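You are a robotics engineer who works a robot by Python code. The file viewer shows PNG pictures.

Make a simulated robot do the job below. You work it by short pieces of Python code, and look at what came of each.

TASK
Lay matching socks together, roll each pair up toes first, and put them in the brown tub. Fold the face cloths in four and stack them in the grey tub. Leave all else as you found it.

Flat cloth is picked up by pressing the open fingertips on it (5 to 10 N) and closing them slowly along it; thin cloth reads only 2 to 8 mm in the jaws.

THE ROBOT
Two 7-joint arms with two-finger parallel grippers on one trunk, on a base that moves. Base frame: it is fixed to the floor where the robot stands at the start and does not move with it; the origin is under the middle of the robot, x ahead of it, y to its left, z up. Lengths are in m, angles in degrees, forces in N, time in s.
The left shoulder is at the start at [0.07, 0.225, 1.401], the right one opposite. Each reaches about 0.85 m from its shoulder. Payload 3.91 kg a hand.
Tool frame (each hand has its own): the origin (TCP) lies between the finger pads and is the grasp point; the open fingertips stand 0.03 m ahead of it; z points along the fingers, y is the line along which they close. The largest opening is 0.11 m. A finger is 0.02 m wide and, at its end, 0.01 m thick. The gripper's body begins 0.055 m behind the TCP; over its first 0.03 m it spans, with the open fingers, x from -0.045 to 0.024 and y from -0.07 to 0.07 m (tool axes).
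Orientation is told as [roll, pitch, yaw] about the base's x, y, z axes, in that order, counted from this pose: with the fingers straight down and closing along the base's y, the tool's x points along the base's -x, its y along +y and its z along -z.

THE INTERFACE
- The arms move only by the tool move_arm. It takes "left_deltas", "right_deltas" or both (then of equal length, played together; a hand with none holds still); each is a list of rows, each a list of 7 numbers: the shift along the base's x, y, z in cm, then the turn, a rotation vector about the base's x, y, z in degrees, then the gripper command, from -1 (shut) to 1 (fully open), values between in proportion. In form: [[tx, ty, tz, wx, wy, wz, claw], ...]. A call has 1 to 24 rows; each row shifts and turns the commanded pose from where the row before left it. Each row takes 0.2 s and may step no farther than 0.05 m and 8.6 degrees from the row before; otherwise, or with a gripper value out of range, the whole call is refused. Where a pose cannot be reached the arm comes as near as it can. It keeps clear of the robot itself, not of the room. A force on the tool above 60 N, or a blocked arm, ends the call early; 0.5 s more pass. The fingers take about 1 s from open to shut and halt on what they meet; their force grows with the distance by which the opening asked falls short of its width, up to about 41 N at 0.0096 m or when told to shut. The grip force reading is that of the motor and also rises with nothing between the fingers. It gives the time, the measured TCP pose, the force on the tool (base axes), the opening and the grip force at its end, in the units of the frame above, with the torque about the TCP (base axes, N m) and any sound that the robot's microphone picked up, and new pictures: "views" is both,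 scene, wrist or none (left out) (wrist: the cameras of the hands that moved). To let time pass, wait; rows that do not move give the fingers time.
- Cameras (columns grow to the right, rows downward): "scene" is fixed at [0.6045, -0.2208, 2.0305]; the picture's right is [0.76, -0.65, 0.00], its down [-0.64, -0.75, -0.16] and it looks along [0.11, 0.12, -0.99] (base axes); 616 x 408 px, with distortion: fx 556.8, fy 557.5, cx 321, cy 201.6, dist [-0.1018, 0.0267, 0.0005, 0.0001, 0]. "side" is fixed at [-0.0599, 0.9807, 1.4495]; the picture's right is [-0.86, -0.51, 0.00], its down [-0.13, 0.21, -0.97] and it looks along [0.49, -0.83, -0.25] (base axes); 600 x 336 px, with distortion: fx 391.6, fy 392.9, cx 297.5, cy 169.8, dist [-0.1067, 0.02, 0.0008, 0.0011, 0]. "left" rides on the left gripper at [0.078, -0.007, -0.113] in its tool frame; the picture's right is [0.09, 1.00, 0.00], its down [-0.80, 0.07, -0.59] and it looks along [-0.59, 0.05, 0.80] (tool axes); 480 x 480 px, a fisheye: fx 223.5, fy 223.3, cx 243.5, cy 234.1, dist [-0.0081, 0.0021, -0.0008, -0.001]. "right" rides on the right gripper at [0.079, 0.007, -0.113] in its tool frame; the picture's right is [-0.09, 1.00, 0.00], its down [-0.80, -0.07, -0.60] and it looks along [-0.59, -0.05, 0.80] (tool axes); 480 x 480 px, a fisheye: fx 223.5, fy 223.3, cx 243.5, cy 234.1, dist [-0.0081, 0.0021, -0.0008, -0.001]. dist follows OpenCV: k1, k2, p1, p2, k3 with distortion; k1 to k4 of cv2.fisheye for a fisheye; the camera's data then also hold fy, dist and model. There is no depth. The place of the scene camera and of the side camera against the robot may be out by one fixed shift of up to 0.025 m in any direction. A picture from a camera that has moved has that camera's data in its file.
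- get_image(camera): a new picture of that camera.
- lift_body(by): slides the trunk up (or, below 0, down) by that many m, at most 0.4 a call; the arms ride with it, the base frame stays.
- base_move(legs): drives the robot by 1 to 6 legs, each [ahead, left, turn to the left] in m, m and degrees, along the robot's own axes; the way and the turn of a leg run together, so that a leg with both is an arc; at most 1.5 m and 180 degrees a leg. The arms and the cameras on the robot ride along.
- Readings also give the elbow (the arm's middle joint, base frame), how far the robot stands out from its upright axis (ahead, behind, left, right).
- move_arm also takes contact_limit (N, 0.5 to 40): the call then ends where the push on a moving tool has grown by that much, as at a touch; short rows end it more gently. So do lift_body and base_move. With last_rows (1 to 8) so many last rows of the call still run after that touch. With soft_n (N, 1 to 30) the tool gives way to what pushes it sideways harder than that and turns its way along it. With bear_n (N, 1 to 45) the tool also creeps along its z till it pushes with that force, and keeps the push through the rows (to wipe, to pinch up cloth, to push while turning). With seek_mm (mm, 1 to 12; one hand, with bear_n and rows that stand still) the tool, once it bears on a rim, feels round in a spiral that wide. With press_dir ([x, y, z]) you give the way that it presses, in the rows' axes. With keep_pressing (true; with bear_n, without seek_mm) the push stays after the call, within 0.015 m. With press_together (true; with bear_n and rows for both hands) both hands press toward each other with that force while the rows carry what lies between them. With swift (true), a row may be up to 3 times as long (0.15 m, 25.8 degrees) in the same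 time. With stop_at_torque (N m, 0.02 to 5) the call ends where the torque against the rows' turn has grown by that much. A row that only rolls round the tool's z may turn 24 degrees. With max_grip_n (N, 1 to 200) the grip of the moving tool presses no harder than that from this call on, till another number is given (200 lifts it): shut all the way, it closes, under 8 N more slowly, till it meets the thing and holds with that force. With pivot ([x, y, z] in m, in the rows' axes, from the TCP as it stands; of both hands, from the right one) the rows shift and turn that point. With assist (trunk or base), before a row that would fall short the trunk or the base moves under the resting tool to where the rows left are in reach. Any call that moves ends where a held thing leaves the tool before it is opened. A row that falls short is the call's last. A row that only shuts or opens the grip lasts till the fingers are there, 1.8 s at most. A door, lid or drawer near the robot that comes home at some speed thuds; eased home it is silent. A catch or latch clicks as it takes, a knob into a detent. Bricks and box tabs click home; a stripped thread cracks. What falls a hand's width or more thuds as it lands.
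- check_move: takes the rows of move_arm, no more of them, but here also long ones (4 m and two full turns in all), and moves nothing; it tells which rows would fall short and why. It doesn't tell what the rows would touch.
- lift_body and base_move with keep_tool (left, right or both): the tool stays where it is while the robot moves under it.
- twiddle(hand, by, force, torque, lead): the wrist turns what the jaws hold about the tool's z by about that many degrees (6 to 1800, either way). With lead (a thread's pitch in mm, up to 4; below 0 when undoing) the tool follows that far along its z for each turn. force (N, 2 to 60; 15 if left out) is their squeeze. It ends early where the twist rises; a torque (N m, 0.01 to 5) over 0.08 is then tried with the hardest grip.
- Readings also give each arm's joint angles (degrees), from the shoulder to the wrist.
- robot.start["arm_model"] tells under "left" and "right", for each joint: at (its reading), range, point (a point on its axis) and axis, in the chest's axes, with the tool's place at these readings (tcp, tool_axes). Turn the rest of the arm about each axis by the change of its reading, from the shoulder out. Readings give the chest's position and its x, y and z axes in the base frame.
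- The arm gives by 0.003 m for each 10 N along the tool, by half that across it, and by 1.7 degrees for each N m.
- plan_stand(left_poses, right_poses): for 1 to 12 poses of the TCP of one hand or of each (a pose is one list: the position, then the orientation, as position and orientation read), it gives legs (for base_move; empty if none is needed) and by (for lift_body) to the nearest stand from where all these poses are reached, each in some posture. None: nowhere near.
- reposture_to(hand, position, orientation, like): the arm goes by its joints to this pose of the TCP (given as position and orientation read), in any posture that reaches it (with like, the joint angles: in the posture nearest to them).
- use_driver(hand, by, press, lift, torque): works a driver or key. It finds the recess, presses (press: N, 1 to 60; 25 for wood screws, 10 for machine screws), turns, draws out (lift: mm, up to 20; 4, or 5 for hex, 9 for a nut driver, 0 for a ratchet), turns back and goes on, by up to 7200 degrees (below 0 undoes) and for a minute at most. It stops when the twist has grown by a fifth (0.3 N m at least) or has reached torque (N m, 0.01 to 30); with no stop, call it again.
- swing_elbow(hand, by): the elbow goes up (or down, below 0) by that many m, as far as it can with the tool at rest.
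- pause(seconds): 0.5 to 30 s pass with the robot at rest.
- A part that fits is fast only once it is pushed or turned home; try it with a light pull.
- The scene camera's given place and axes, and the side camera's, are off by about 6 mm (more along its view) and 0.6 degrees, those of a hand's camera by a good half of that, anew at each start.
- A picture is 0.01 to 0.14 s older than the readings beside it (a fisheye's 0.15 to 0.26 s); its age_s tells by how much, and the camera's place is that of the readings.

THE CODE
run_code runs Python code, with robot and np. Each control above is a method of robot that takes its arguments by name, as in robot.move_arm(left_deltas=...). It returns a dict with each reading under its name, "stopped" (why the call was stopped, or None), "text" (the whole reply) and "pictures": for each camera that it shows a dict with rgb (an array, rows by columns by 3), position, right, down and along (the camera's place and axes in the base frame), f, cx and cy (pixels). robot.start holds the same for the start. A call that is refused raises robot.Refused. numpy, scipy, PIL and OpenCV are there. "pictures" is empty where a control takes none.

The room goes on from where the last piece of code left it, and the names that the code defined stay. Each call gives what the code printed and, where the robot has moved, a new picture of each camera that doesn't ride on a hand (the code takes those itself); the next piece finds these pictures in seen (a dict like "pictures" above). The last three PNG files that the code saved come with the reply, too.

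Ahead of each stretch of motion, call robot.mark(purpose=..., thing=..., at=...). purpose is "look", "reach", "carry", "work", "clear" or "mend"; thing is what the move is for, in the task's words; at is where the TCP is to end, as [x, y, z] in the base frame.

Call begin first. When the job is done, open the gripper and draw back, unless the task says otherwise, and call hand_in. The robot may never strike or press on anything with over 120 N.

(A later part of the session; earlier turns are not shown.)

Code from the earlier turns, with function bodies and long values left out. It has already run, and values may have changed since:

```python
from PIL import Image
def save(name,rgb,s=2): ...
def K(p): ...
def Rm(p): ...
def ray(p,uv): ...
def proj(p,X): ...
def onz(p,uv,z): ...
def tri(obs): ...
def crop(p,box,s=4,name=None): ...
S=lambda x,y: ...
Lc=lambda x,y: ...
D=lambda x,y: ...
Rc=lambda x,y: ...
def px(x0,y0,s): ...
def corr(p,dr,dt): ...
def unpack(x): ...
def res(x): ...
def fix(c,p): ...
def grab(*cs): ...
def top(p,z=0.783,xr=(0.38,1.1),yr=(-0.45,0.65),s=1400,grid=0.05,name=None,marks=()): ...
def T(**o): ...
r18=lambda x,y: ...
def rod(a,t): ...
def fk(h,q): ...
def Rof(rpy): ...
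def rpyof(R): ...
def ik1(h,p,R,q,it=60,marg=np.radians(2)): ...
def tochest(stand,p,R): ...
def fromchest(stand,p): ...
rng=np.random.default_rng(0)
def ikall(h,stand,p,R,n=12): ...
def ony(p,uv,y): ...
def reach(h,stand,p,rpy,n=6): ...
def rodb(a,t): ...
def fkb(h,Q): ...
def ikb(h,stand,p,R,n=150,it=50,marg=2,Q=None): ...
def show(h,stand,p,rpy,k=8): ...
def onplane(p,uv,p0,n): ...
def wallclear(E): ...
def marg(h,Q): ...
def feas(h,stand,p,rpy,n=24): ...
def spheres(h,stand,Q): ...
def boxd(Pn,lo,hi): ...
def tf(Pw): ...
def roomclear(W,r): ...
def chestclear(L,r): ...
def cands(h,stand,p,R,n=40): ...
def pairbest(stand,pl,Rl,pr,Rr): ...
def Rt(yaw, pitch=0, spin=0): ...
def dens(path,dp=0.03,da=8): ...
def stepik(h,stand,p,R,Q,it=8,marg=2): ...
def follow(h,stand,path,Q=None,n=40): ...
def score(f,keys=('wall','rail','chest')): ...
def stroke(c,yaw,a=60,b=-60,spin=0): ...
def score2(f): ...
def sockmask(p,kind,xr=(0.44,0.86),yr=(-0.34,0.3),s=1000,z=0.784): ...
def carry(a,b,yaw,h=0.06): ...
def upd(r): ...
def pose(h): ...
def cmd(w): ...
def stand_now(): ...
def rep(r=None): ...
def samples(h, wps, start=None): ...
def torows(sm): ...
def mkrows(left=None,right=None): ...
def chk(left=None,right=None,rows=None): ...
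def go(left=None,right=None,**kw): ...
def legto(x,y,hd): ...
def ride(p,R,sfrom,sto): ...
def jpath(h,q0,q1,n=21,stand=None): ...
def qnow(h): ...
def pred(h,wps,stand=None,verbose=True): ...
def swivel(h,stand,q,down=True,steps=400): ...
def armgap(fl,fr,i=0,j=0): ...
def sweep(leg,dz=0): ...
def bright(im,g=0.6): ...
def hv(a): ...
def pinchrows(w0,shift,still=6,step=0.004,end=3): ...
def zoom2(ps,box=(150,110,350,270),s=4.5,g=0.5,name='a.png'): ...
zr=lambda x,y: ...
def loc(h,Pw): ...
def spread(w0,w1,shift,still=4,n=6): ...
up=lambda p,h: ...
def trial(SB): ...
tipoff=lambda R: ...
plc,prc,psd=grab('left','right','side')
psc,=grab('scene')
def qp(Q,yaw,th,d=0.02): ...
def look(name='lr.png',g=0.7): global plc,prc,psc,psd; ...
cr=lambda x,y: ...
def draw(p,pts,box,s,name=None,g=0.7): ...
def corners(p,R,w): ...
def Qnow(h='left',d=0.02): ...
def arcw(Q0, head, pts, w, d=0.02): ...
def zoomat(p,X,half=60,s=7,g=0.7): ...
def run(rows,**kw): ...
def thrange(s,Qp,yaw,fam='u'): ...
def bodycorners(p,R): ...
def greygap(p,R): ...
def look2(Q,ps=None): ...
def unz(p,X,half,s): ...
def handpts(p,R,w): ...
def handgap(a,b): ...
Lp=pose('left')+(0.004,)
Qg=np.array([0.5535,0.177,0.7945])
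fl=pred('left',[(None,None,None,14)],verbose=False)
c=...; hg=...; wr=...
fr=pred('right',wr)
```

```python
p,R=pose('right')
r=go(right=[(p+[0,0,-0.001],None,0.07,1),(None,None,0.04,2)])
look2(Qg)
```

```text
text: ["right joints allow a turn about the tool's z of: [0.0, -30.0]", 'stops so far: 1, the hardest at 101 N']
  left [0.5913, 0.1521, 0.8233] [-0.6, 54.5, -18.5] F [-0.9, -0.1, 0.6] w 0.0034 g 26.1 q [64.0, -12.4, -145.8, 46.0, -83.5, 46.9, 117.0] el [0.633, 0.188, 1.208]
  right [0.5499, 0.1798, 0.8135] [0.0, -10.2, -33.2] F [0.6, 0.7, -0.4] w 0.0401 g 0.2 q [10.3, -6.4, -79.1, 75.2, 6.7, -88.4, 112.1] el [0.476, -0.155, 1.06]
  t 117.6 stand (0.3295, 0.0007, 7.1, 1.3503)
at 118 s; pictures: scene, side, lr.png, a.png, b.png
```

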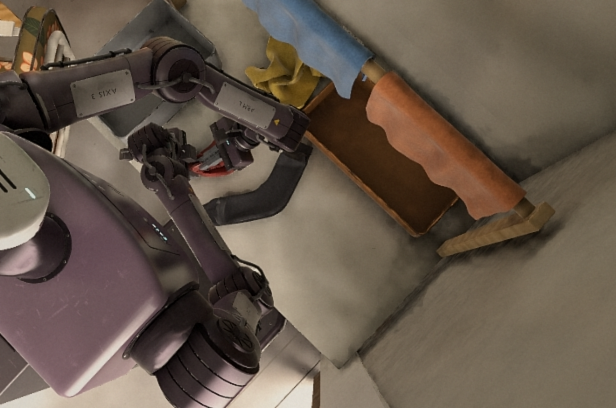

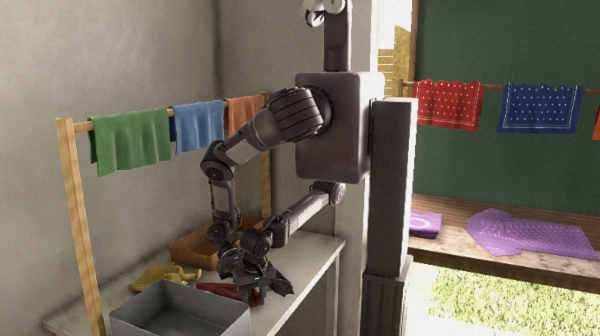

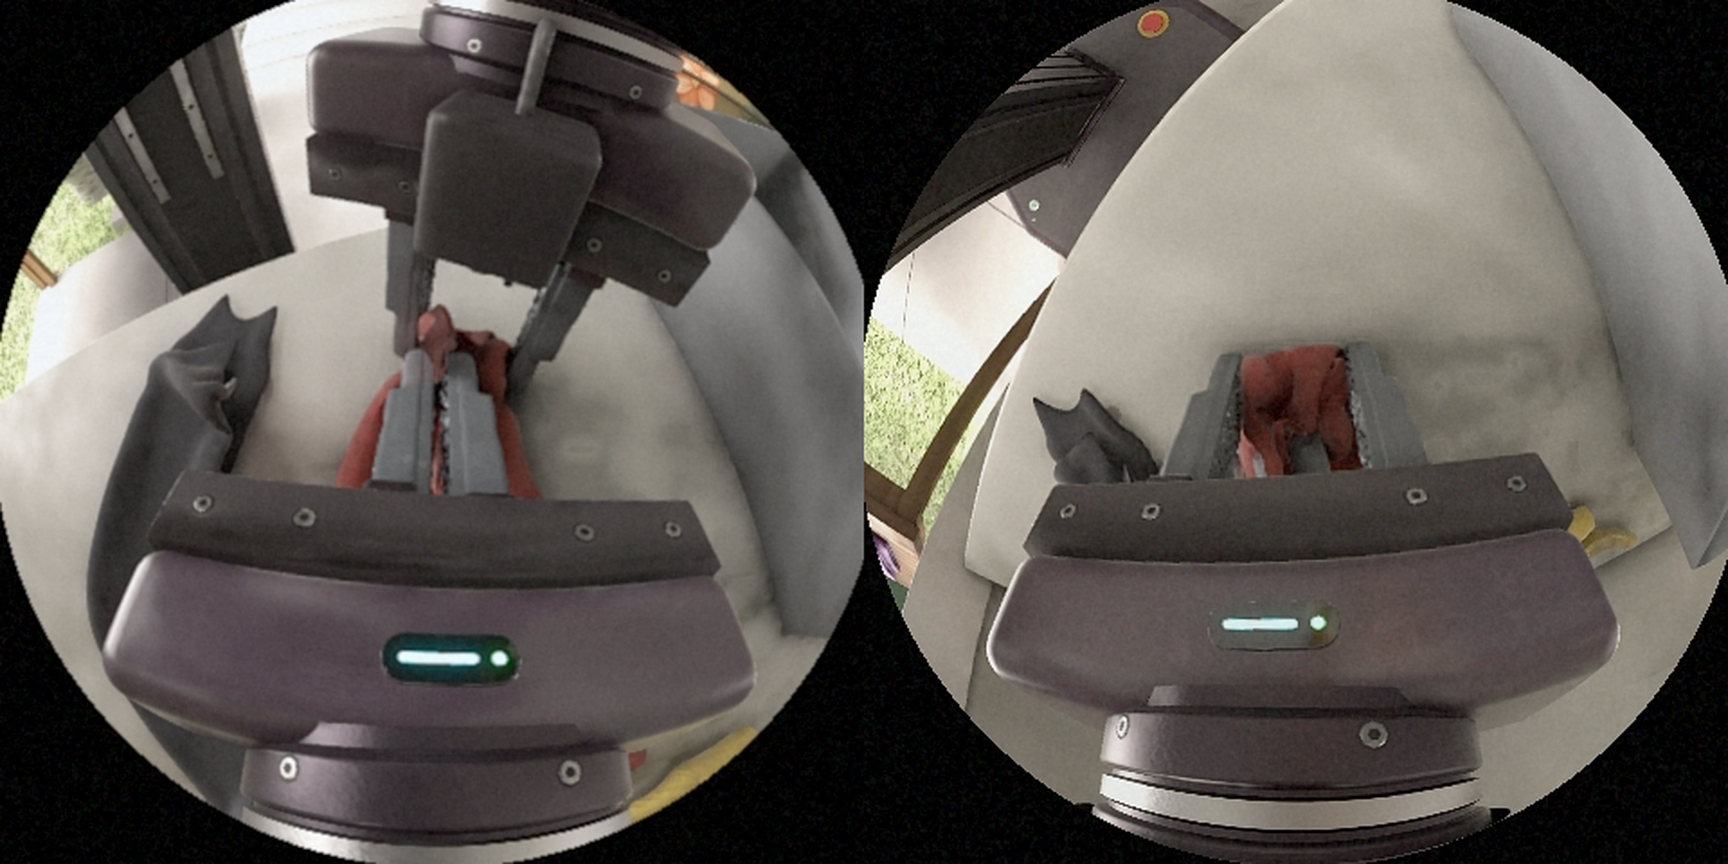

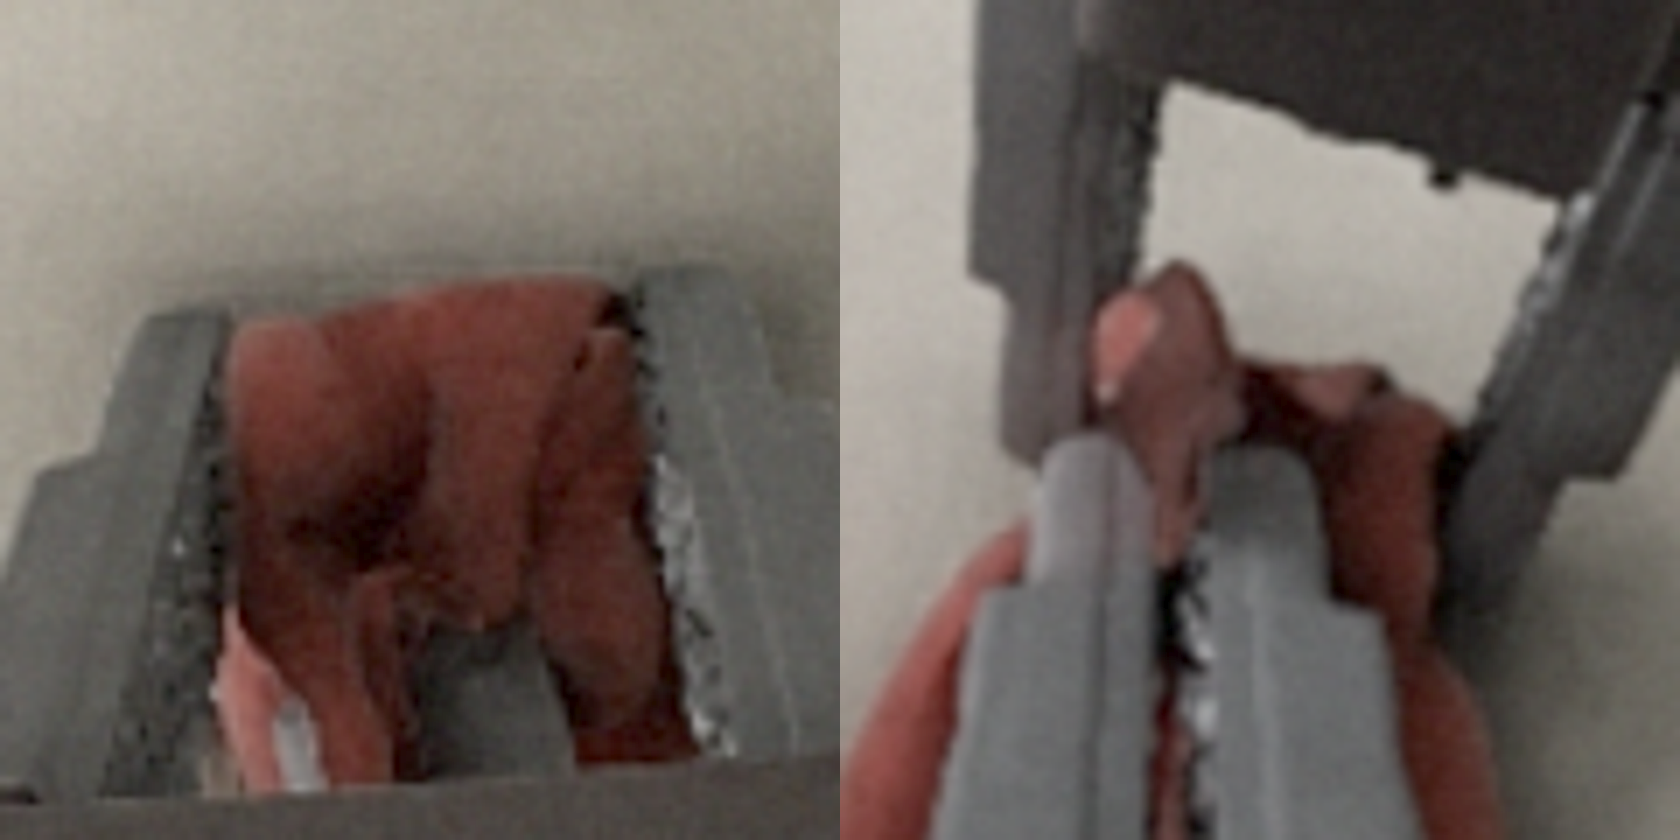

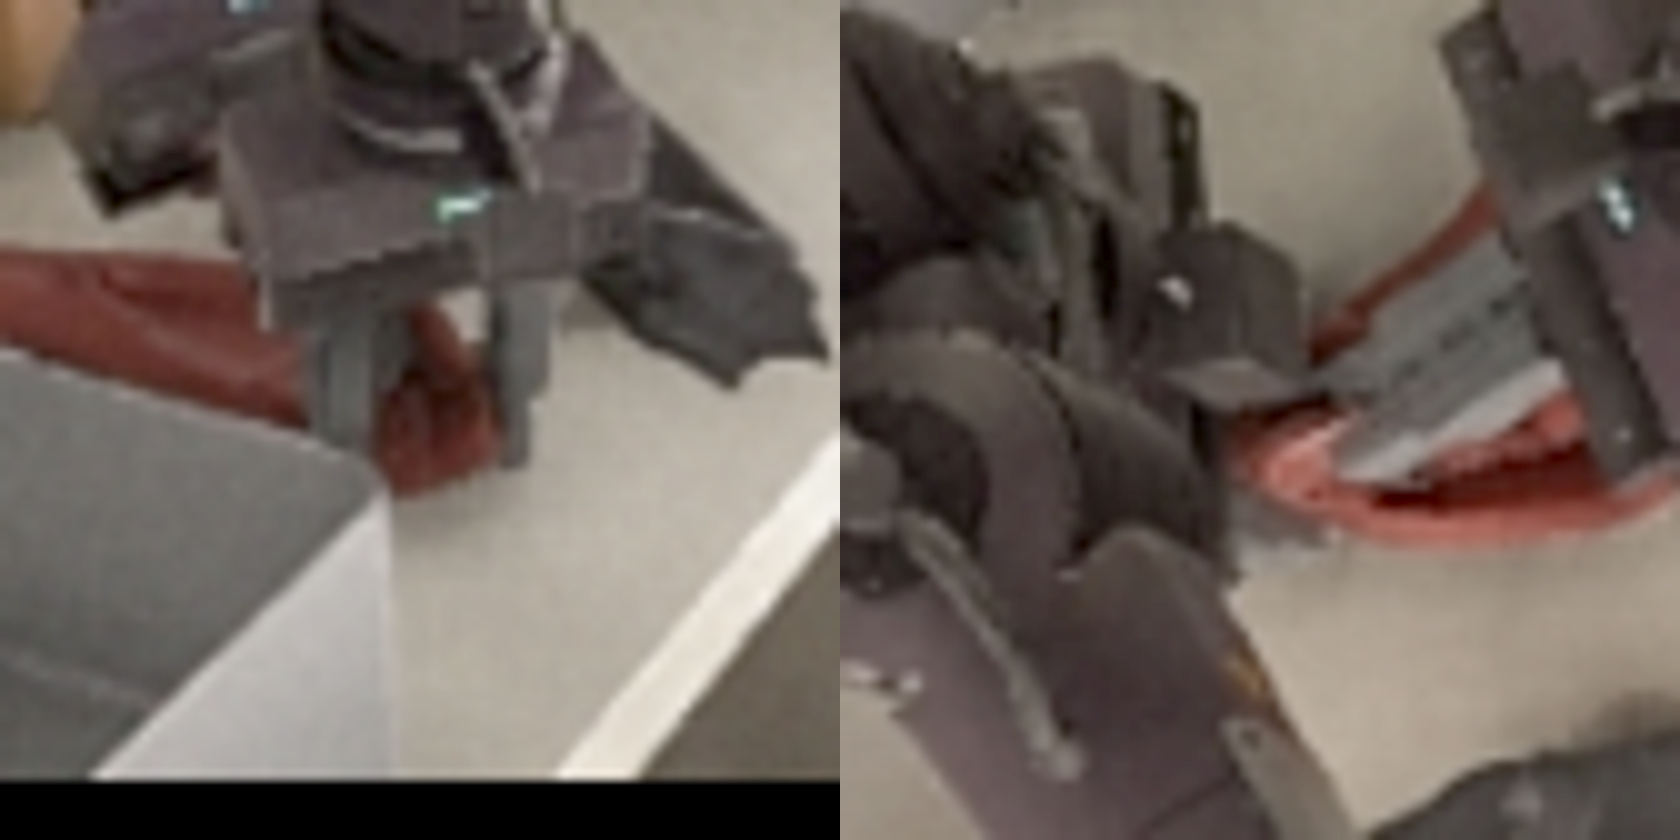

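```python
Q=Qnow(); Rp=pose('right')+(0.04,)
wl=[(None,None,0.016,1),(*qp(Q+[0.018,-0.004,0.022],-18,-50),0.018,3),(*qp(Q+[0.05,0.02,0.06],-14,-40),0.04,3),(*qp([0.64,0.30,0.94],-8,-15),0.07,6)]
fl=pred('left',wl); fr=pred('right',[(None,None,None,13)],verbose=False); print(armgap(fl,fr).round(3)); hg=[round(handgap(Rp,s),3) for s in samples('left',wl)]; print(hg,[round(float(greygap(s[0],s[1])),3) for s in samples('left',wl)][-6:]); c=chk(wl)
assert 'every row' in c['text'] and fl['rc']['rail'][0]>0.02
robot.mark(purpose='clear',thing='toe of the red pair',at=[float(v) for v in wl[-1][0]])
r=go(left=wl)
look2(Qg)
```

```text
pred left err 0.0040 [ 100.   47. -131.  111.  -67.    6.  134.] el [0.56 0.47 1.38] {'wall': 0.363, 'rail': -0.007, 'postL': 0.117, 'back': 0.241, 'grey': 0.066, 'brown': 0.061, 'chest': 0.066}
[0.018 0.018 0.025 0.031 0.032 0.027 0.026 0.029 0.023 0.024 0.032 0.044 0.061 0.074]
[0.014, 0.011, 0.014, 0.019, 0.026, 0.023, 0.014, 0.01, 0.006, 0.011, 0.009, 0.007, 0.017, 0.033] [0.083, 0.074, 0.076, 0.087, 0.103, 0.119]
check: every row is in reach
Traceback (most recent call last):
  File "code67", line 5, in <module>
    assert 'every row' in c['text'] and fl['rc']['rail'][0]>0.02
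           ^^^^^^^^^^^^^^^^^^^^^^^^^^^^^^^^^^^^^^^^^^^^^^^^^^^^^
AssertionError
at 118 s; pictures: scene, side
```

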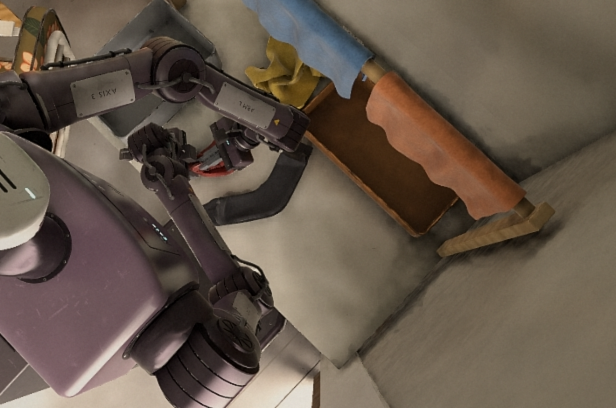

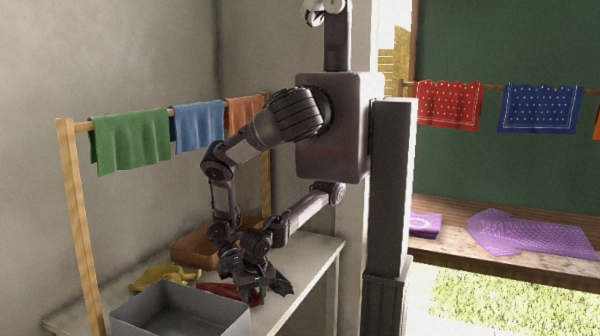

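```python
cands_=[]
for mid,mt in(([0.67,0.17,0.85],-28),([0.68,0.19,0.86],-22),([0.69,0.2,0.85],-15)):
  for end,et in(([0.70,0.30,0.905],5),([0.68,0.34,0.91],15),([0.72,0.30,0.90],15)):
    wl=[(None,None,0.016,1),(*qp(Q+[0.022,-0.005,0.018],-18,-49),0.018,3),(*qp(mid,-12,mt),0.03,4),(*qp(np.r_[(np.array(mid)*0.5+0.5*np.array(end))[:2],0.895],-8,(mt+et)/2),0.05,3),(*qp(end,-5,et),0.06,3)]
    fl=pred('left',wl,verbose=False); sm=samples('left',wl)
    tipg=min(boxd(tf(handpts(*s)),[0.497,0.243,0],[0.795,0.445,0.882]).min() for s in sm)
    print(mid,mt,end,et,'e%.3f rail %.3f post %.3f'%(fl['err'][0],fl['rc']['rail'][0],fl['rc']['postL'][0]),'hand',min(round(handgap(Rp,s),3) for s in sm[3:]),'grey %.3f'%tipg,np.degrees(fl['Q'][-1,0]).round()); cands_.append(wl)
```

```text
[0.67, 0.17, 0.85] -28 [0.7, 0.3, 0.905] 5 e0.004 rail -0.009 post 0.117 hand 0.021 grey 0.010 [  96.   53. -132.  111.  -50.  -12.  131.]
[0.67, 0.17, 0.85] -28 [0.68, 0.34, 0.91] 15 e0.004 rail -0.004 post 0.117 hand 0.021 grey 0.008 [  99.   70. -139.  119.  -39.  -22.  116.]
[0.67, 0.17, 0.85] -28 [0.72, 0.3, 0.9] 15 e0.004 rail -0.006 post 0.118 hand 0.021 grey 0.005 [  95.   56. -134.  113.  -39.  -21.  126.]
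[0.68, 0.19, 0.86] -22 [0.7, 0.3, 0.905] 5 e0.004 rail -0.007 post 0.117 hand 0.021 grey 0.010 [  96.   53. -133.  111.  -50.  -12.  131.]
[0.68, 0.19, 0.86] -22 [0.68, 0.34, 0.91] 15 e0.004 rail -0.007 post 0.117 hand 0.021 grey 0.007 [ 100.   70. -139.  119.  -39.  -22.  116.]
[0.68, 0.19, 0.86] -22 [0.72, 0.3, 0.9] 15 e0.004 rail -0.007 post 0.117 hand 0.021 grey 0.005 [  95.   56. -134.  113.  -39.  -21.  126.]
[0.69, 0.2, 0.85] -15 [0.7, 0.3, 0.905] 5 e0.004 rail -0.000 post 0.117 hand 0.021 grey 0.009 [  97.   52. -133.  111.  -49.  -12.  132.]
[0.69, 0.2, 0.85] -15 [0.68, 0.34, 0.91] 15 e0.004 rail 0.002 post 0.118 hand 0.021 grey 0.007 [ 100.   70. -140.  119.  -38.  -22.  116.]
[0.69, 0.2, 0.85] -15 [0.72, 0.3, 0.9] 15 e0.004 rail 0.002 post 0.117 hand 0.021 grey 0.005 [  95.   56. -135.  113.  -39.  -21.  126.]
at 118 s; pictures: none, as the robot has not moved
```

```python
def rail2(W,r):
    Tn=tf(W); return (boxd(Tn,[0.803,-0.45,1.2],[0.855,0.46,1.36])-r).min()
best=[]
for k in range(70):
    a=[rng.uniform(0.60,0.64),rng.uniform(0.19,0.25),rng.uniform(0.83,0.88)]; ta=rng.uniform(-48,-30); ya=rng.uniform(-20,15)
    b=[rng.uniform(0.57,0.64),rng.uniform(0.27,0.31),rng.uniform(0.90,0.92)]; tb=rng.uniform(-40,-10); yb=rng.uniform(-10,30)
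    e=[rng.uniform(0.54,0.62),rng.uniform(0.36,0.40),0.92]; te=rng.uniform(-15,10); ye=rng.uniform(-10,20)
    wl=[(None,None,0.016,1),(*qp(Q+[0.022,-0.005,0.018],-18,-49),0.018,3),(*qp(a,ya,ta),0.02,4),(*qp(b,yb,tb),0.03,4),(*qp(e,ye,te),0.05,4)]
    sm=samples('left',wl); hg=min(handgap(Rp,s) for s in sm[3:]); tg=min(boxd(tf(handpts(*s)),[0.497,0.243,0],[0.795,0.445,0.882]).min() for s in sm)
    if min(hg,tg)<0.012: continue
    fl=pred('left',wl,verbose=False); rl=rail2(fl['W'],fl['r'])
    best.append((min(hg,tg,rl-0.01),hg,tg,rl,fl['err'][0],np.round(a+[ta,ya]+b+[tb,yb]+e+[te,ye],2).tolist(),wl))
best.sort(key=lambda t:-t[0])
for b in best[:5]: print(np.round(b[:5],3),b[5])
```

```text
at 118 s; pictures: none, as the robot has not moved
```

```python
def evalL(wl,other):
    sm=samples('left',wl); hg=[round(handgap(other,s),3) for s in sm]; tg=[round(float(boxd(tf(handpts(*s)),[0.497,0.243,0],[0.795,0.445,0.882]).min()),3) for s in sm]
    fl=pred('left',wl); print(' hand',hg,'\n grey',tg,'\n rail',[round(float(rail2(W_,fl['r'])),3) for W_ in fl['W']]); return fl
wl=[(None,None,0.016,1),(*qp(Q+[0.03,-0.008,0.022],-18,-49),0.018,3),(*qp([0.655,0.20,0.87],-8,-36),0.02,3),(*qp([0.655,0.29,0.915],0,-18),0.03,4),(*qp([0.60,0.39,0.92],0,0),0.05,4)]
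fl=evalL(wl,Rp); print(fl['W'][:,0,[2,5,6]].round(2)[::3])
```

```text
pred left err 0.0040 [ 104.   80. -138.  120.  -59.  -14.  117.] el [0.4  0.53 1.35] {'wall': 0.362, 'rail': -0.02, 'postL': 0.118, 'back': 0.216, 'grey': 0.048, 'brown': 0.061, 'chest': 0.066}
 hand [0.014, 0.011, 0.017, 0.027, 0.037, 0.03, 0.025, 0.028, 0.024, 0.025, 0.034, 0.05, 0.062, 0.074, 0.08, 0.092] 
 grey [0.104, 0.104, 0.107, 0.111, 0.115, 0.099, 0.085, 0.07, 0.057, 0.044, 0.025, 0.02, 0.022, 0.024, 0.026, 0.028] 
 rail [0.084, 0.084, 0.078, 0.07, 0.059, 0.033, 0.016, 0.004, -0.005, -0.001, -0.007, -0.005, 0.019, 0.045, 0.074, 0.104]
[[[0.63 0.19 1.21]
  [0.72 0.09 1.05]
  [0.75 0.05 0.99]]

 [[0.64 0.2  1.23]
  [0.73 0.09 1.07]
  [0.76 0.05 1.01]]

 [[0.66 0.29 1.28]
  [0.75 0.16 1.13]
  [0.79 0.12 1.08]]

 [[0.62 0.39 1.33]
  [0.73 0.26 1.2 ]
  [0.77 0.22 1.15]]

 [[0.54 0.48 1.36]
  [0.66 0.35 1.24]
  [0.7  0.31 1.19]]

 [[0.4  0.53 1.35]
  [0.56 0.44 1.24]
  [0.61 0.41 1.2 ]]]
at 118 s; pictures: none, as the robot has not moved
```

```python
wl=[(None,None,0.016,1),(*qp(Q+[0.03,-0.008,0.02],-18,-48),0.018,3),(*qp([0.68,0.175,0.832],-20,-24),0.02,4),(*qp([0.75,0.245,0.832],-32,3),0.03,4)]
fl=evalL(wl,Rp); c=chk(wl)
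assert 'every row' in c['text'] and rail2(fl['W'],fl['r'])>0.03
robot.mark(purpose='clear',thing='toe of the red pair',at=[float(v) for v in wl[-1][0]])
r=go(left=wl)
look2(Qg)
```

```text
pred left err 0.0040 [  88.   30. -136.   91.  -40.   -4.  111.] el [0.62 0.4  1.33] {'wall': 0.362, 'rail': 0.003, 'postL': 0.118, 'back': 0.229, 'grey': 0.03, 'brown': 0.061, 'chest': 0.066}
 hand [0.014, 0.011, 0.017, 0.027, 0.037, 0.047, 0.055, 0.064, 0.068, 0.061, 0.048, 0.051, 0.069] 
 grey [0.104, 0.104, 0.107, 0.11, 0.114, 0.108, 0.101, 0.095, 0.088, 0.07, 0.053, 0.037, 0.025] 
 rail [0.084, 0.084, 0.078, 0.069, 0.058, 0.041, 0.03, 0.023, 0.021, 0.017, 0.015, 0.017, 0.022]
check: every row is in reach
Traceback (most recent call last):
  File "code71", line 4, in <module>
    assert 'every row' in c['text'] and rail2(fl['W'],fl['r'])>0.03
           ^^^^^^^^^^^^^^^^^^^^^^^^^^^^^^^^^^^^^^^^^^^^^^^^^^^^^^^^
AssertionError
at 118 s; pictures: scene, side
```

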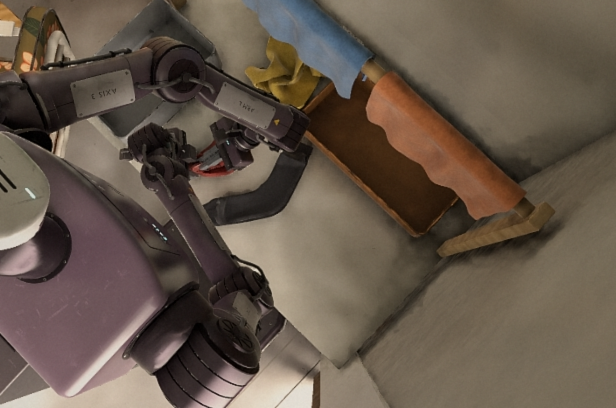

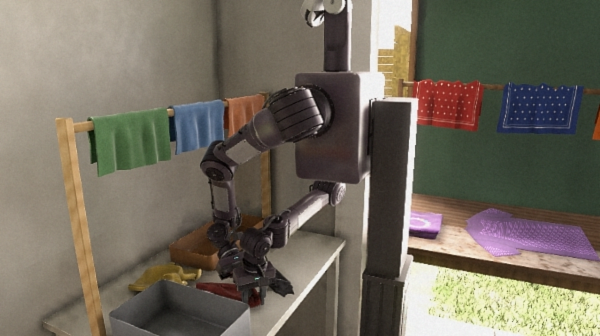

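```python
wl=[(None,None,0.016,1),(*qp(Q+[0.03,-0.008,0.018],-18,-47),0.018,3),(*qp([0.67,0.168,0.826],-20,-20),0.02,4),(*qp([0.742,0.235,0.822],-32,8),0.03,4)]
fl=evalL(wl,Rp); c=chk(wl)
assert 'every row' in c['text'] and rail2(fl['W'],fl['r'])>0.028
robot.mark(purpose='clear',thing='toe of the red pair',at=[float(v) for v in wl[-1][0]])
r=go(left=wl)
look2(Qg)
```

```text
pred left err 0.0040 [  86.   33. -137.   94.  -34.   -9.  110.] el [0.61 0.42 1.32] {'wall': 0.363, 'rail': 0.019, 'postL': 0.118, 'back': 0.245, 'grey': 0.026, 'brown': 0.061, 'chest': 0.066}
 hand [0.014, 0.011, 0.017, 0.027, 0.037, 0.047, 0.054, 0.055, 0.051, 0.043, 0.027, 0.029, 0.055] 
 grey [0.104, 0.104, 0.107, 0.11, 0.113, 0.108, 0.102, 0.096, 0.09, 0.071, 0.053, 0.035, 0.017] 
 rail [0.084, 0.084, 0.078, 0.068, 0.057, 0.042, 0.034, 0.031, 0.032, 0.031, 0.032, 0.037, 0.044]
check: every row is in reach
  text: ["left joints allow a turn about the tool's z of: [280.0, -80.0]", 'stops so far: 1, the hardest at 101 N']
  left [0.7413, 0.2375, 0.8412] [0.1, -7.5, -31.8] F [-1.0, -1.9, 1.0] w 0.0303 g 0.1 q [78.3, 38.7, -124.0, 93.7, -41.7, -13.7, 103.2] el [0.586, 0.434, 1.291]
  right [0.5502, 0.1806, 0.813] [-0.1, -10.2, -33.2] F [0.2, 0.2, -0.3] w 0.0401 g 0.0 q [10.2, -6.3, -79.0, 75.2, 6.7, -88.2, 112.0] el [0.476, -0.156, 1.061]
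  t 125.3 stand (0.3295, 0.0007, 7.1, 1.351)
Traceback (most recent call last):
  File "code72", line 7, in <module>
    look2(Qg)
    ~~~~~^^^^
  File "code60", line 11, in look2
    look(); Image.fromarray(np.hstack([zoomat(prc,Q),zoomat(plc,Q)])).save('a.png'); Image.fromarray(np.hstack([zoomat(psd,Q,42,10),zoomat(psc,Q,42,10)])).save('b.png')
                            ~~~~~~~~~^^^^^^^^^^^^^^^^^^^^^^^^^^^^^^^
ValueError: all the input array dimensions except for the concatenation axis must match exactly, but along dimension 0, the array at index 0 has size 840 and the array at index 1 has size 833
at 126 s; pictures: scene, side, lr.png
```

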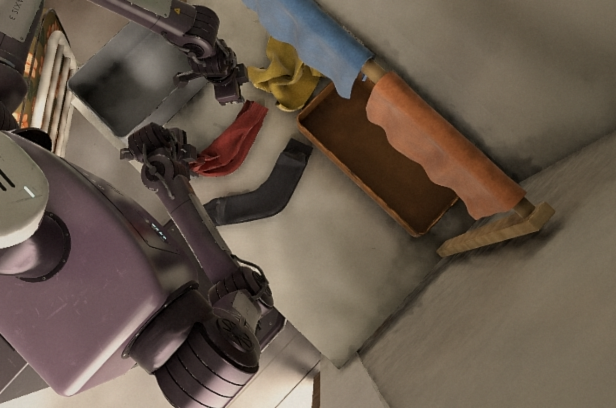

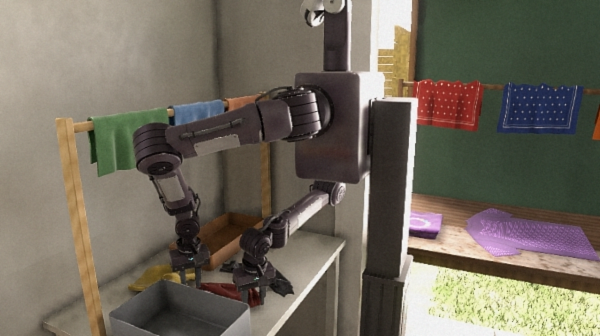

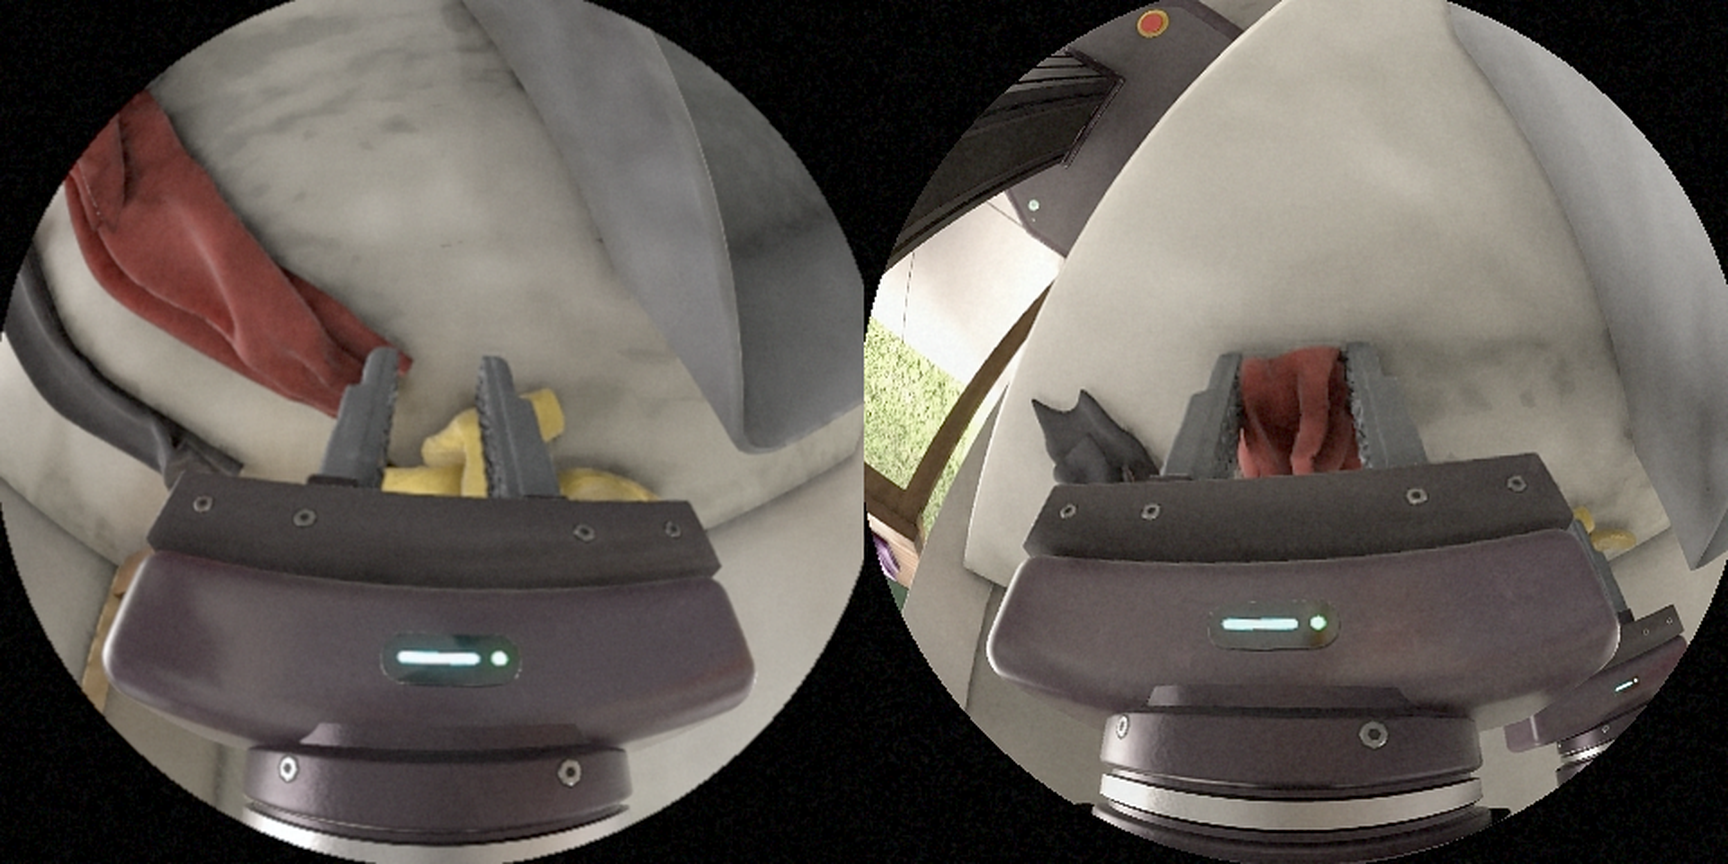

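```python
def zoomat(p,X,half=60,s=7,g=0.7):
    u,v=np.round(proj(p,X)[0]).astype(int); return bright(np.asarray(crop(p,(u-half,v-half,u+half,v+half),s)),g)
def unz(p,X,half,s):
    u,v=np.round(proj(p,X)[0]).astype(int); return px(u-half,v-half,s)
Q0=Qnow('right'); Lp=pose('left')+(0.03,)
for te in(-34,-28,-22,-16):
    w1=arcw(Q0,-22,[(0.006,0.018,-32,0,2),(0.026,0.042,-27,te*0.55,3)],0.04)
    w2=arcw(Q0,-22,[(0.055,0.044,-22,te*0.85,3),(0.08,0.02,-17,te,3)],0.04)
    c=chk(right=w1+w2); print(te,[round(handgap(Lp,s),3) for s in samples('right',w1+w2)][-4:])
    if 'every row' in c['text']: break
fr=pred('right',w1+w2)
```

```text
check: right hand would fall short: row 4, 5, 6, 7, 8, 9, 10, 11 (row 4: the arm would meet the robot's body; short by 0.011 m and 6.0 degrees; another posture of the arm reaches the last pose; with assist the robot looks for a place from which the rows are in reach)
-34 [0.005, 0.002, 0.006, 0.002]
check: right hand would fall short: row 4, 5, 6, 7, 8, 9, 10, 11 (row 4: the arm would meet the robot's body; short by 0.012 m and 5.0 degrees; another posture of the arm reaches the last pose; with assist the robot looks for a place from which the rows are in reach)
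-28 [0.009, 0.003, 0.004, 0.005]
check: right hand would fall short: row 4, 5, 6, 7, 8, 9, 10, 11 (row 4: the arm would meet the robot's body; short by 0.008 m and 3.0 degrees; another posture of the arm reaches the last pose; with assist the robot looks for a place from which the rows are in reach)
-22 [0.008, 0.006, 0.002, 0.006]
check: right hand would fall short: row 5, 6, 7, 8, 9, 10, 11 (row 5: the arm would meet the robot's body; short by 0.011 m and 3.0 degrees; another posture of the arm reaches the last pose; with assist the robot looks for a place from which the rows are in reach)
-16 [0.009, 0.008, 0.004, 0.004]
pred right err 0.0000 [ -1. -16. -31.  76. -16. -93.  73.] el [ 0.43 -0.12  1.07] {'wall': 0.142, 'rail': 0.152, 'postL': 0.309, 'back': 0.329, 'grey': 0.041, 'brown': 0.111, 'chest': -0.028}
at 126 s; pictures: scene, side
```

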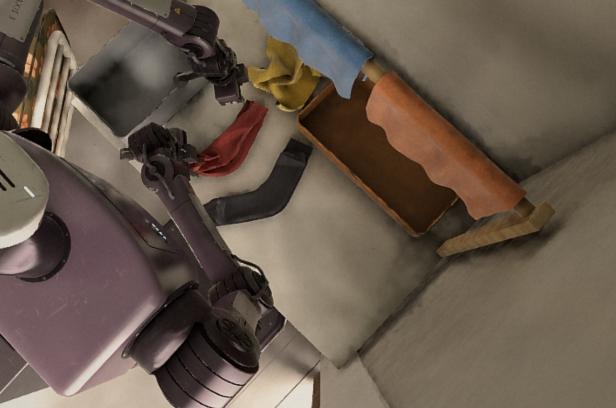

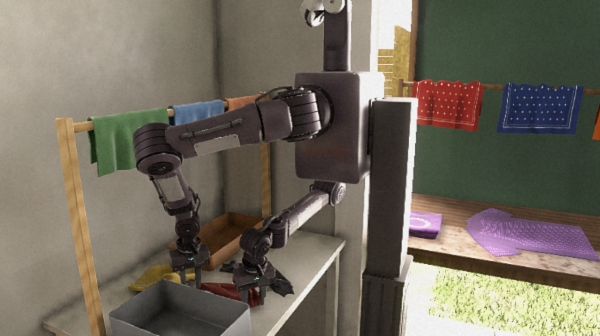

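```python
def liftq(h,z1,q=None,ps=None):
    q=qnow(h) if q is None else q; s=stand_now()
    for z in np.linspace(s[3],z1,8): q,e=stepik(h,s[:3]+(z,),*(ps or pose(h)),q)
    return q,e
for z1 in(1.40,1.44):
    s1=stand_now()[:3]+(z1,)
    qL,e=liftq('left',z1); W,r_,L=spheres('left',s1,qL); print(z1,'left',np.degrees(qL).round(),round(rail2(W,r_),3))
    qR,e=liftq('right',z1); o=swivel('right',s1,qR[0],down=False,steps=150)
    for row in o[::18]:
        out=[]
        for te in(-30,-45):
            w=arcw(Q0,-25,[(0.004,0.018,-32,0,2),(0.018,0.042,-28,te*0.5,3),(0.036,0.044,-24,te*0.85,3),(0.052,0.02,-20,te,3)],0.04)
            f=follow('right',s1,[pose('right')]+[(a[0],a[1]) for a in w],Q=np.radians(row[:7])[None]); out.append('e%.3f ch%.3f w%.2f r%.2f %s'%(f['err'][0],f['rc']['chest'][0],f['rc']['wall'][0],f['rc']['rail'][0],np.degrees(f['Q'][-1,0,[1,2,4,5]]).round().tolist()))
        print('  ',row.round(2).tolist(),out)
```

```text
1.4 left [[  72.   34. -125.   84.  -36.  -12.  100.]] 0.046
   [9.61, -9.33, -78.36, 63.52, 6.27, -79.49, 112.27, 0.47, -0.14, 1.11] ['e0.000 ch-0.043 w0.15 r0.15 [-21.0, -14.0, -48.0, -85.0]', 'e0.000 ch-0.043 w0.15 r0.14 [-20.0, -3.0, -60.0, -73.0]']
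   [13.7, -9.02, -78.59, 62.86, -15.71, -79.01, 133.59, 0.49, -0.14, 1.12] ['e0.000 ch-0.042 w0.14 r0.15 [-20.0, -14.0, -51.0, -84.0]', 'e0.000 ch-0.043 w0.14 r0.14 [-20.0, -3.0, -60.0, -72.0]']
   [18.96, -10.91, -80.6, 59.29, -36.49, -75.81, 155.13, 0.52, -0.13, 1.13] ['e0.000 ch-0.020 w0.15 r0.13 [-14.0, -33.0, -73.0, -60.0]', 'e0.000 ch-0.021 w0.15 r0.12 [-20.0, -9.0, -61.0, -64.0]']
1.44 left [[  67.   30. -126.   76.  -32.  -10.   98.]] 0.045
   [9.73, -13.1, -78.11, 52.02, 5.85, -71.68, 112.86, 0.47, -0.12, 1.16] ['e0.000 ch-0.043 w0.15 r0.15 [-21.0, -16.0, -31.0, -78.0]', 'e0.051 ch-0.044 w0.15 r0.12 [-21.0, 1.0, -37.0, -69.0]']
   [15.21, -12.7, -81.54, 51.26, -14.74, -70.92, 134.93, 0.5, -0.12, 1.16] ['e0.000 ch-0.029 w0.15 r0.14 [-17.0, -25.0, -53.0, -65.0]', 'e0.006 ch-0.033 w0.15 r0.13 [-21.0, 1.0, -36.0, -70.0]']
   [21.62, -15.11, -87.17, 47.24, -33.61, -66.16, 156.81, 0.52, -0.1, 1.18] ['e0.000 ch-0.032 w0.15 r0.10 [-18.0, -52.0, -64.0, -37.0]', 'e0.006 ch-0.032 w0.15 r0.09 [-21.0, 0.0, -35.0, -66.0]']
at 126 s; pictures: none, as the robot has not moved
```

```python
Qv=np.array([0.575,0.165,0.80])
Image.fromarray(np.hstack([zoomat(psd,Qv,35,12),zoomat(psc,Qv,35,12)])).save('a.png'); Image.fromarray(np.hstack([zoomat(prc,Qg,50,8.4),zoomat(plc,[0.61,0.16,0.79],70,6)])).save('b.png')
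```

```text
at 126 s; pictures: a.png, b.png
```

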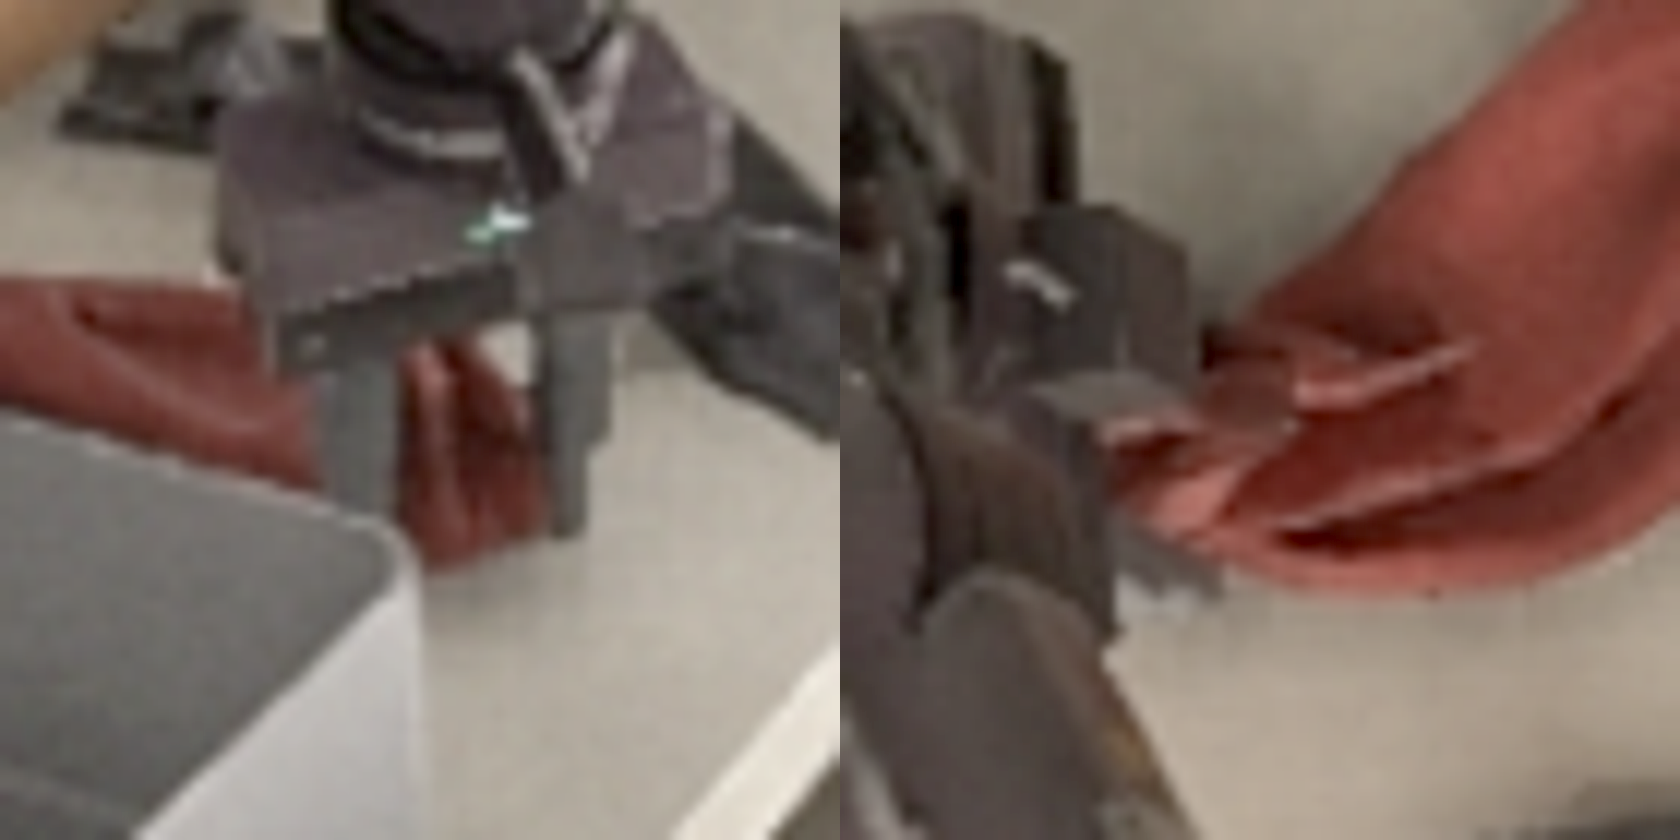

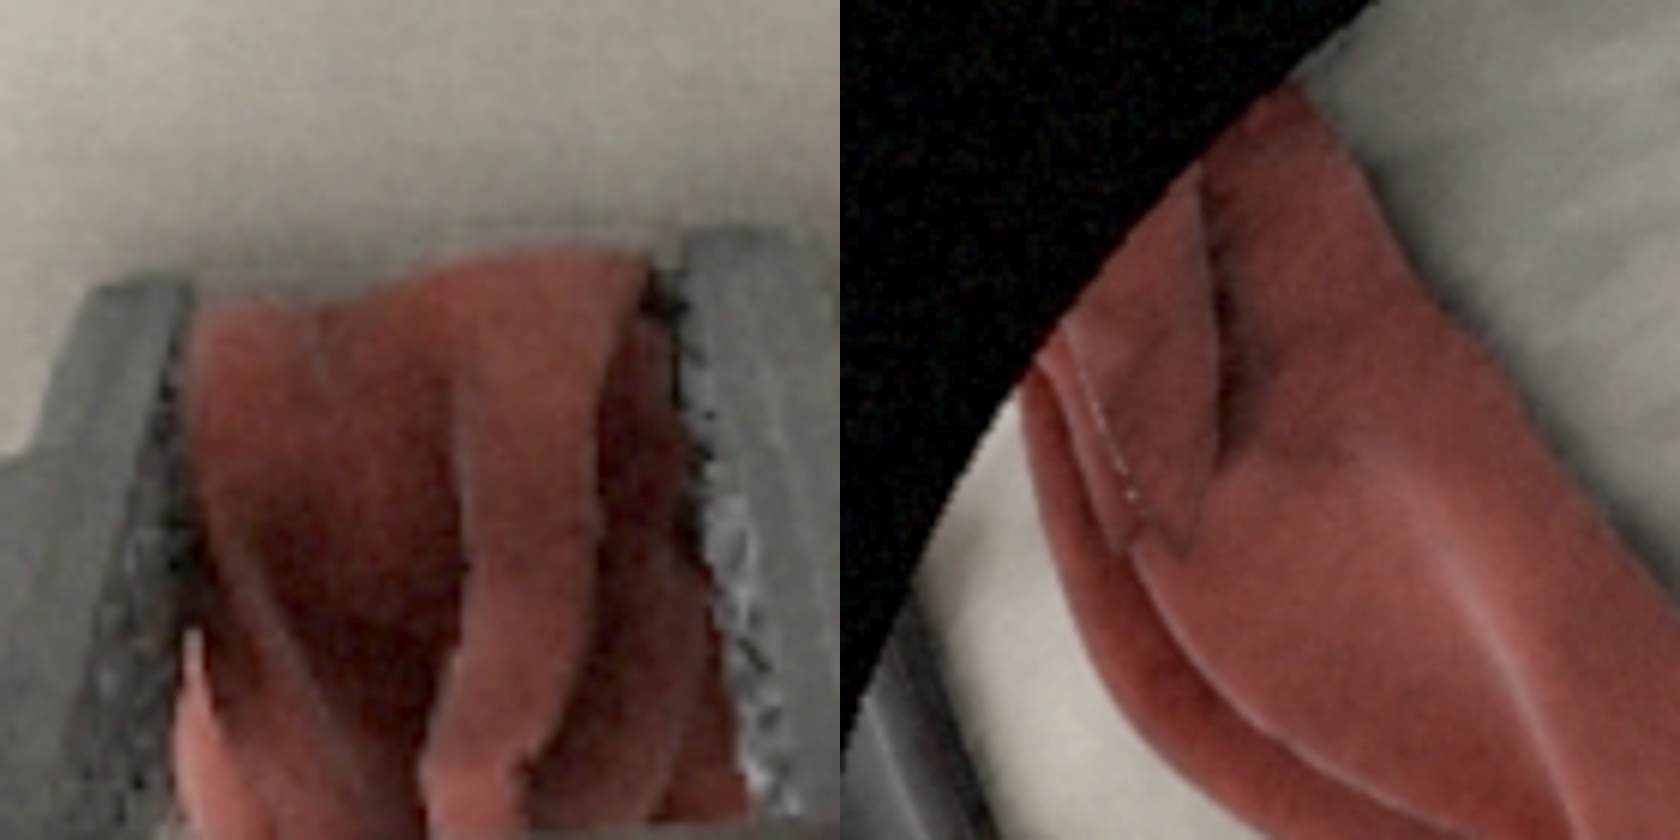

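```python
import inspect
look()
print(pose('left'), pose('right'), stand_now())
```

```text
(array([0.7413, 0.2375, 0.8412]), array([[-0.8426,  0.5268,  0.1119],
       [ 0.5224,  0.85  , -0.0673],
       [-0.1305,  0.0017, -0.9914]])) (array([0.5502, 0.1806, 0.813 ]), array([[-0.8235,  0.5478,  0.1472],
       [ 0.5389,  0.8366, -0.0984],
       [-0.1771, -0.0017, -0.9842]])) (0.3295, 0.0007, 7.1, 1.351)
at 126 s; pictures: lr.png
```

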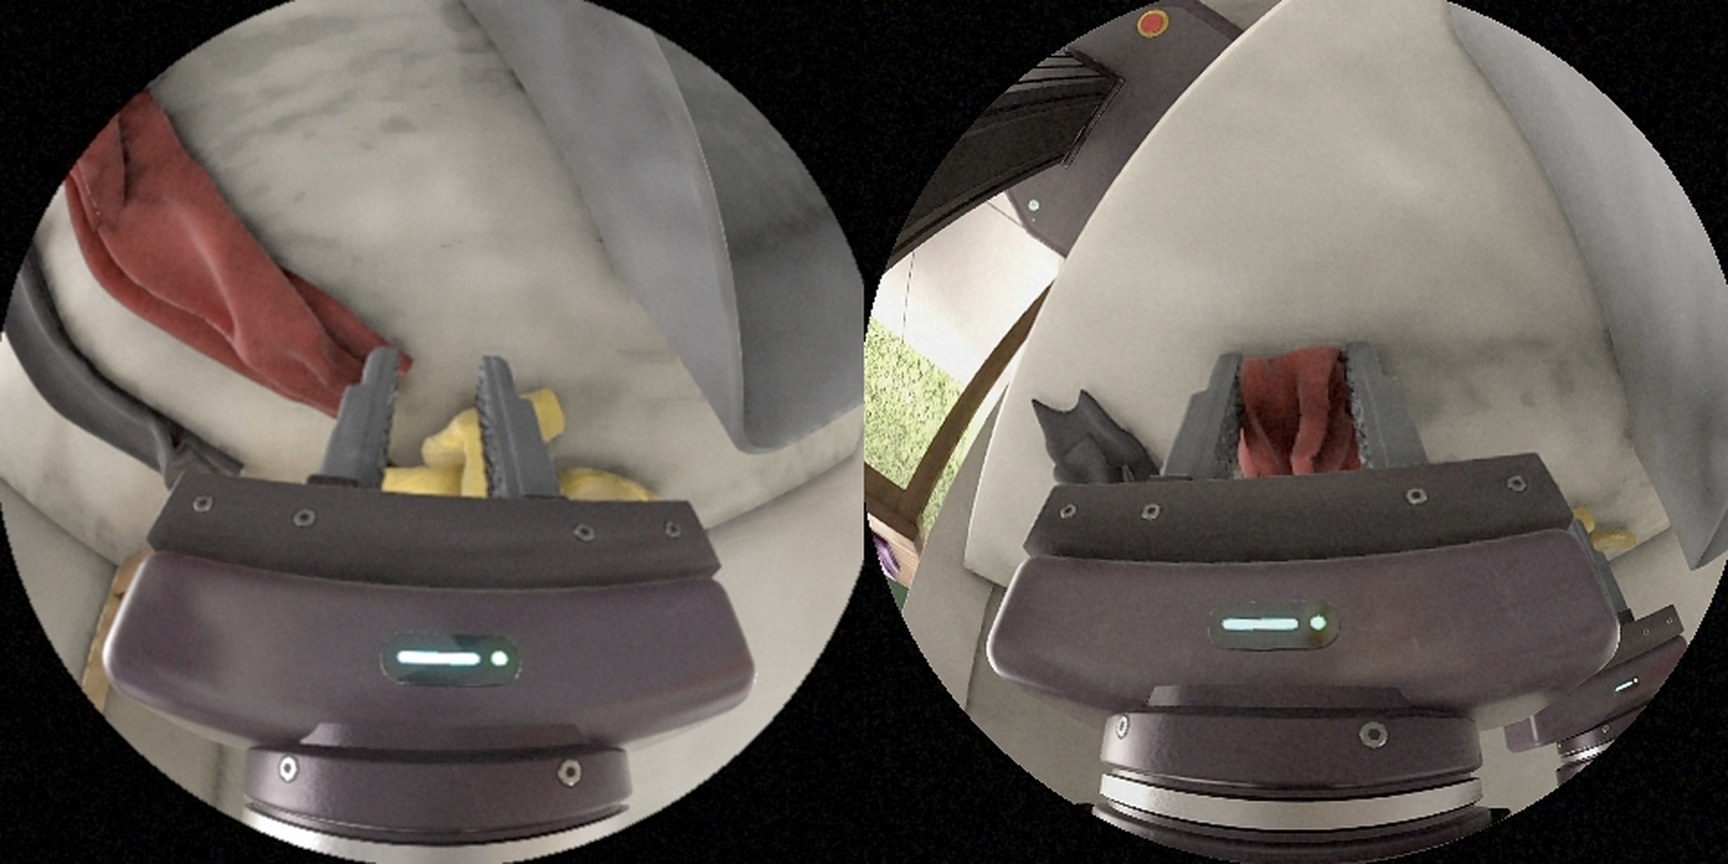

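```python
save('a.png',bright(psc['rgb'],0.8),2.4); save('b.png',bright(psd['rgb'],0.8),2.4)
```

```text
at 126 s; pictures: a.png, b.png
```

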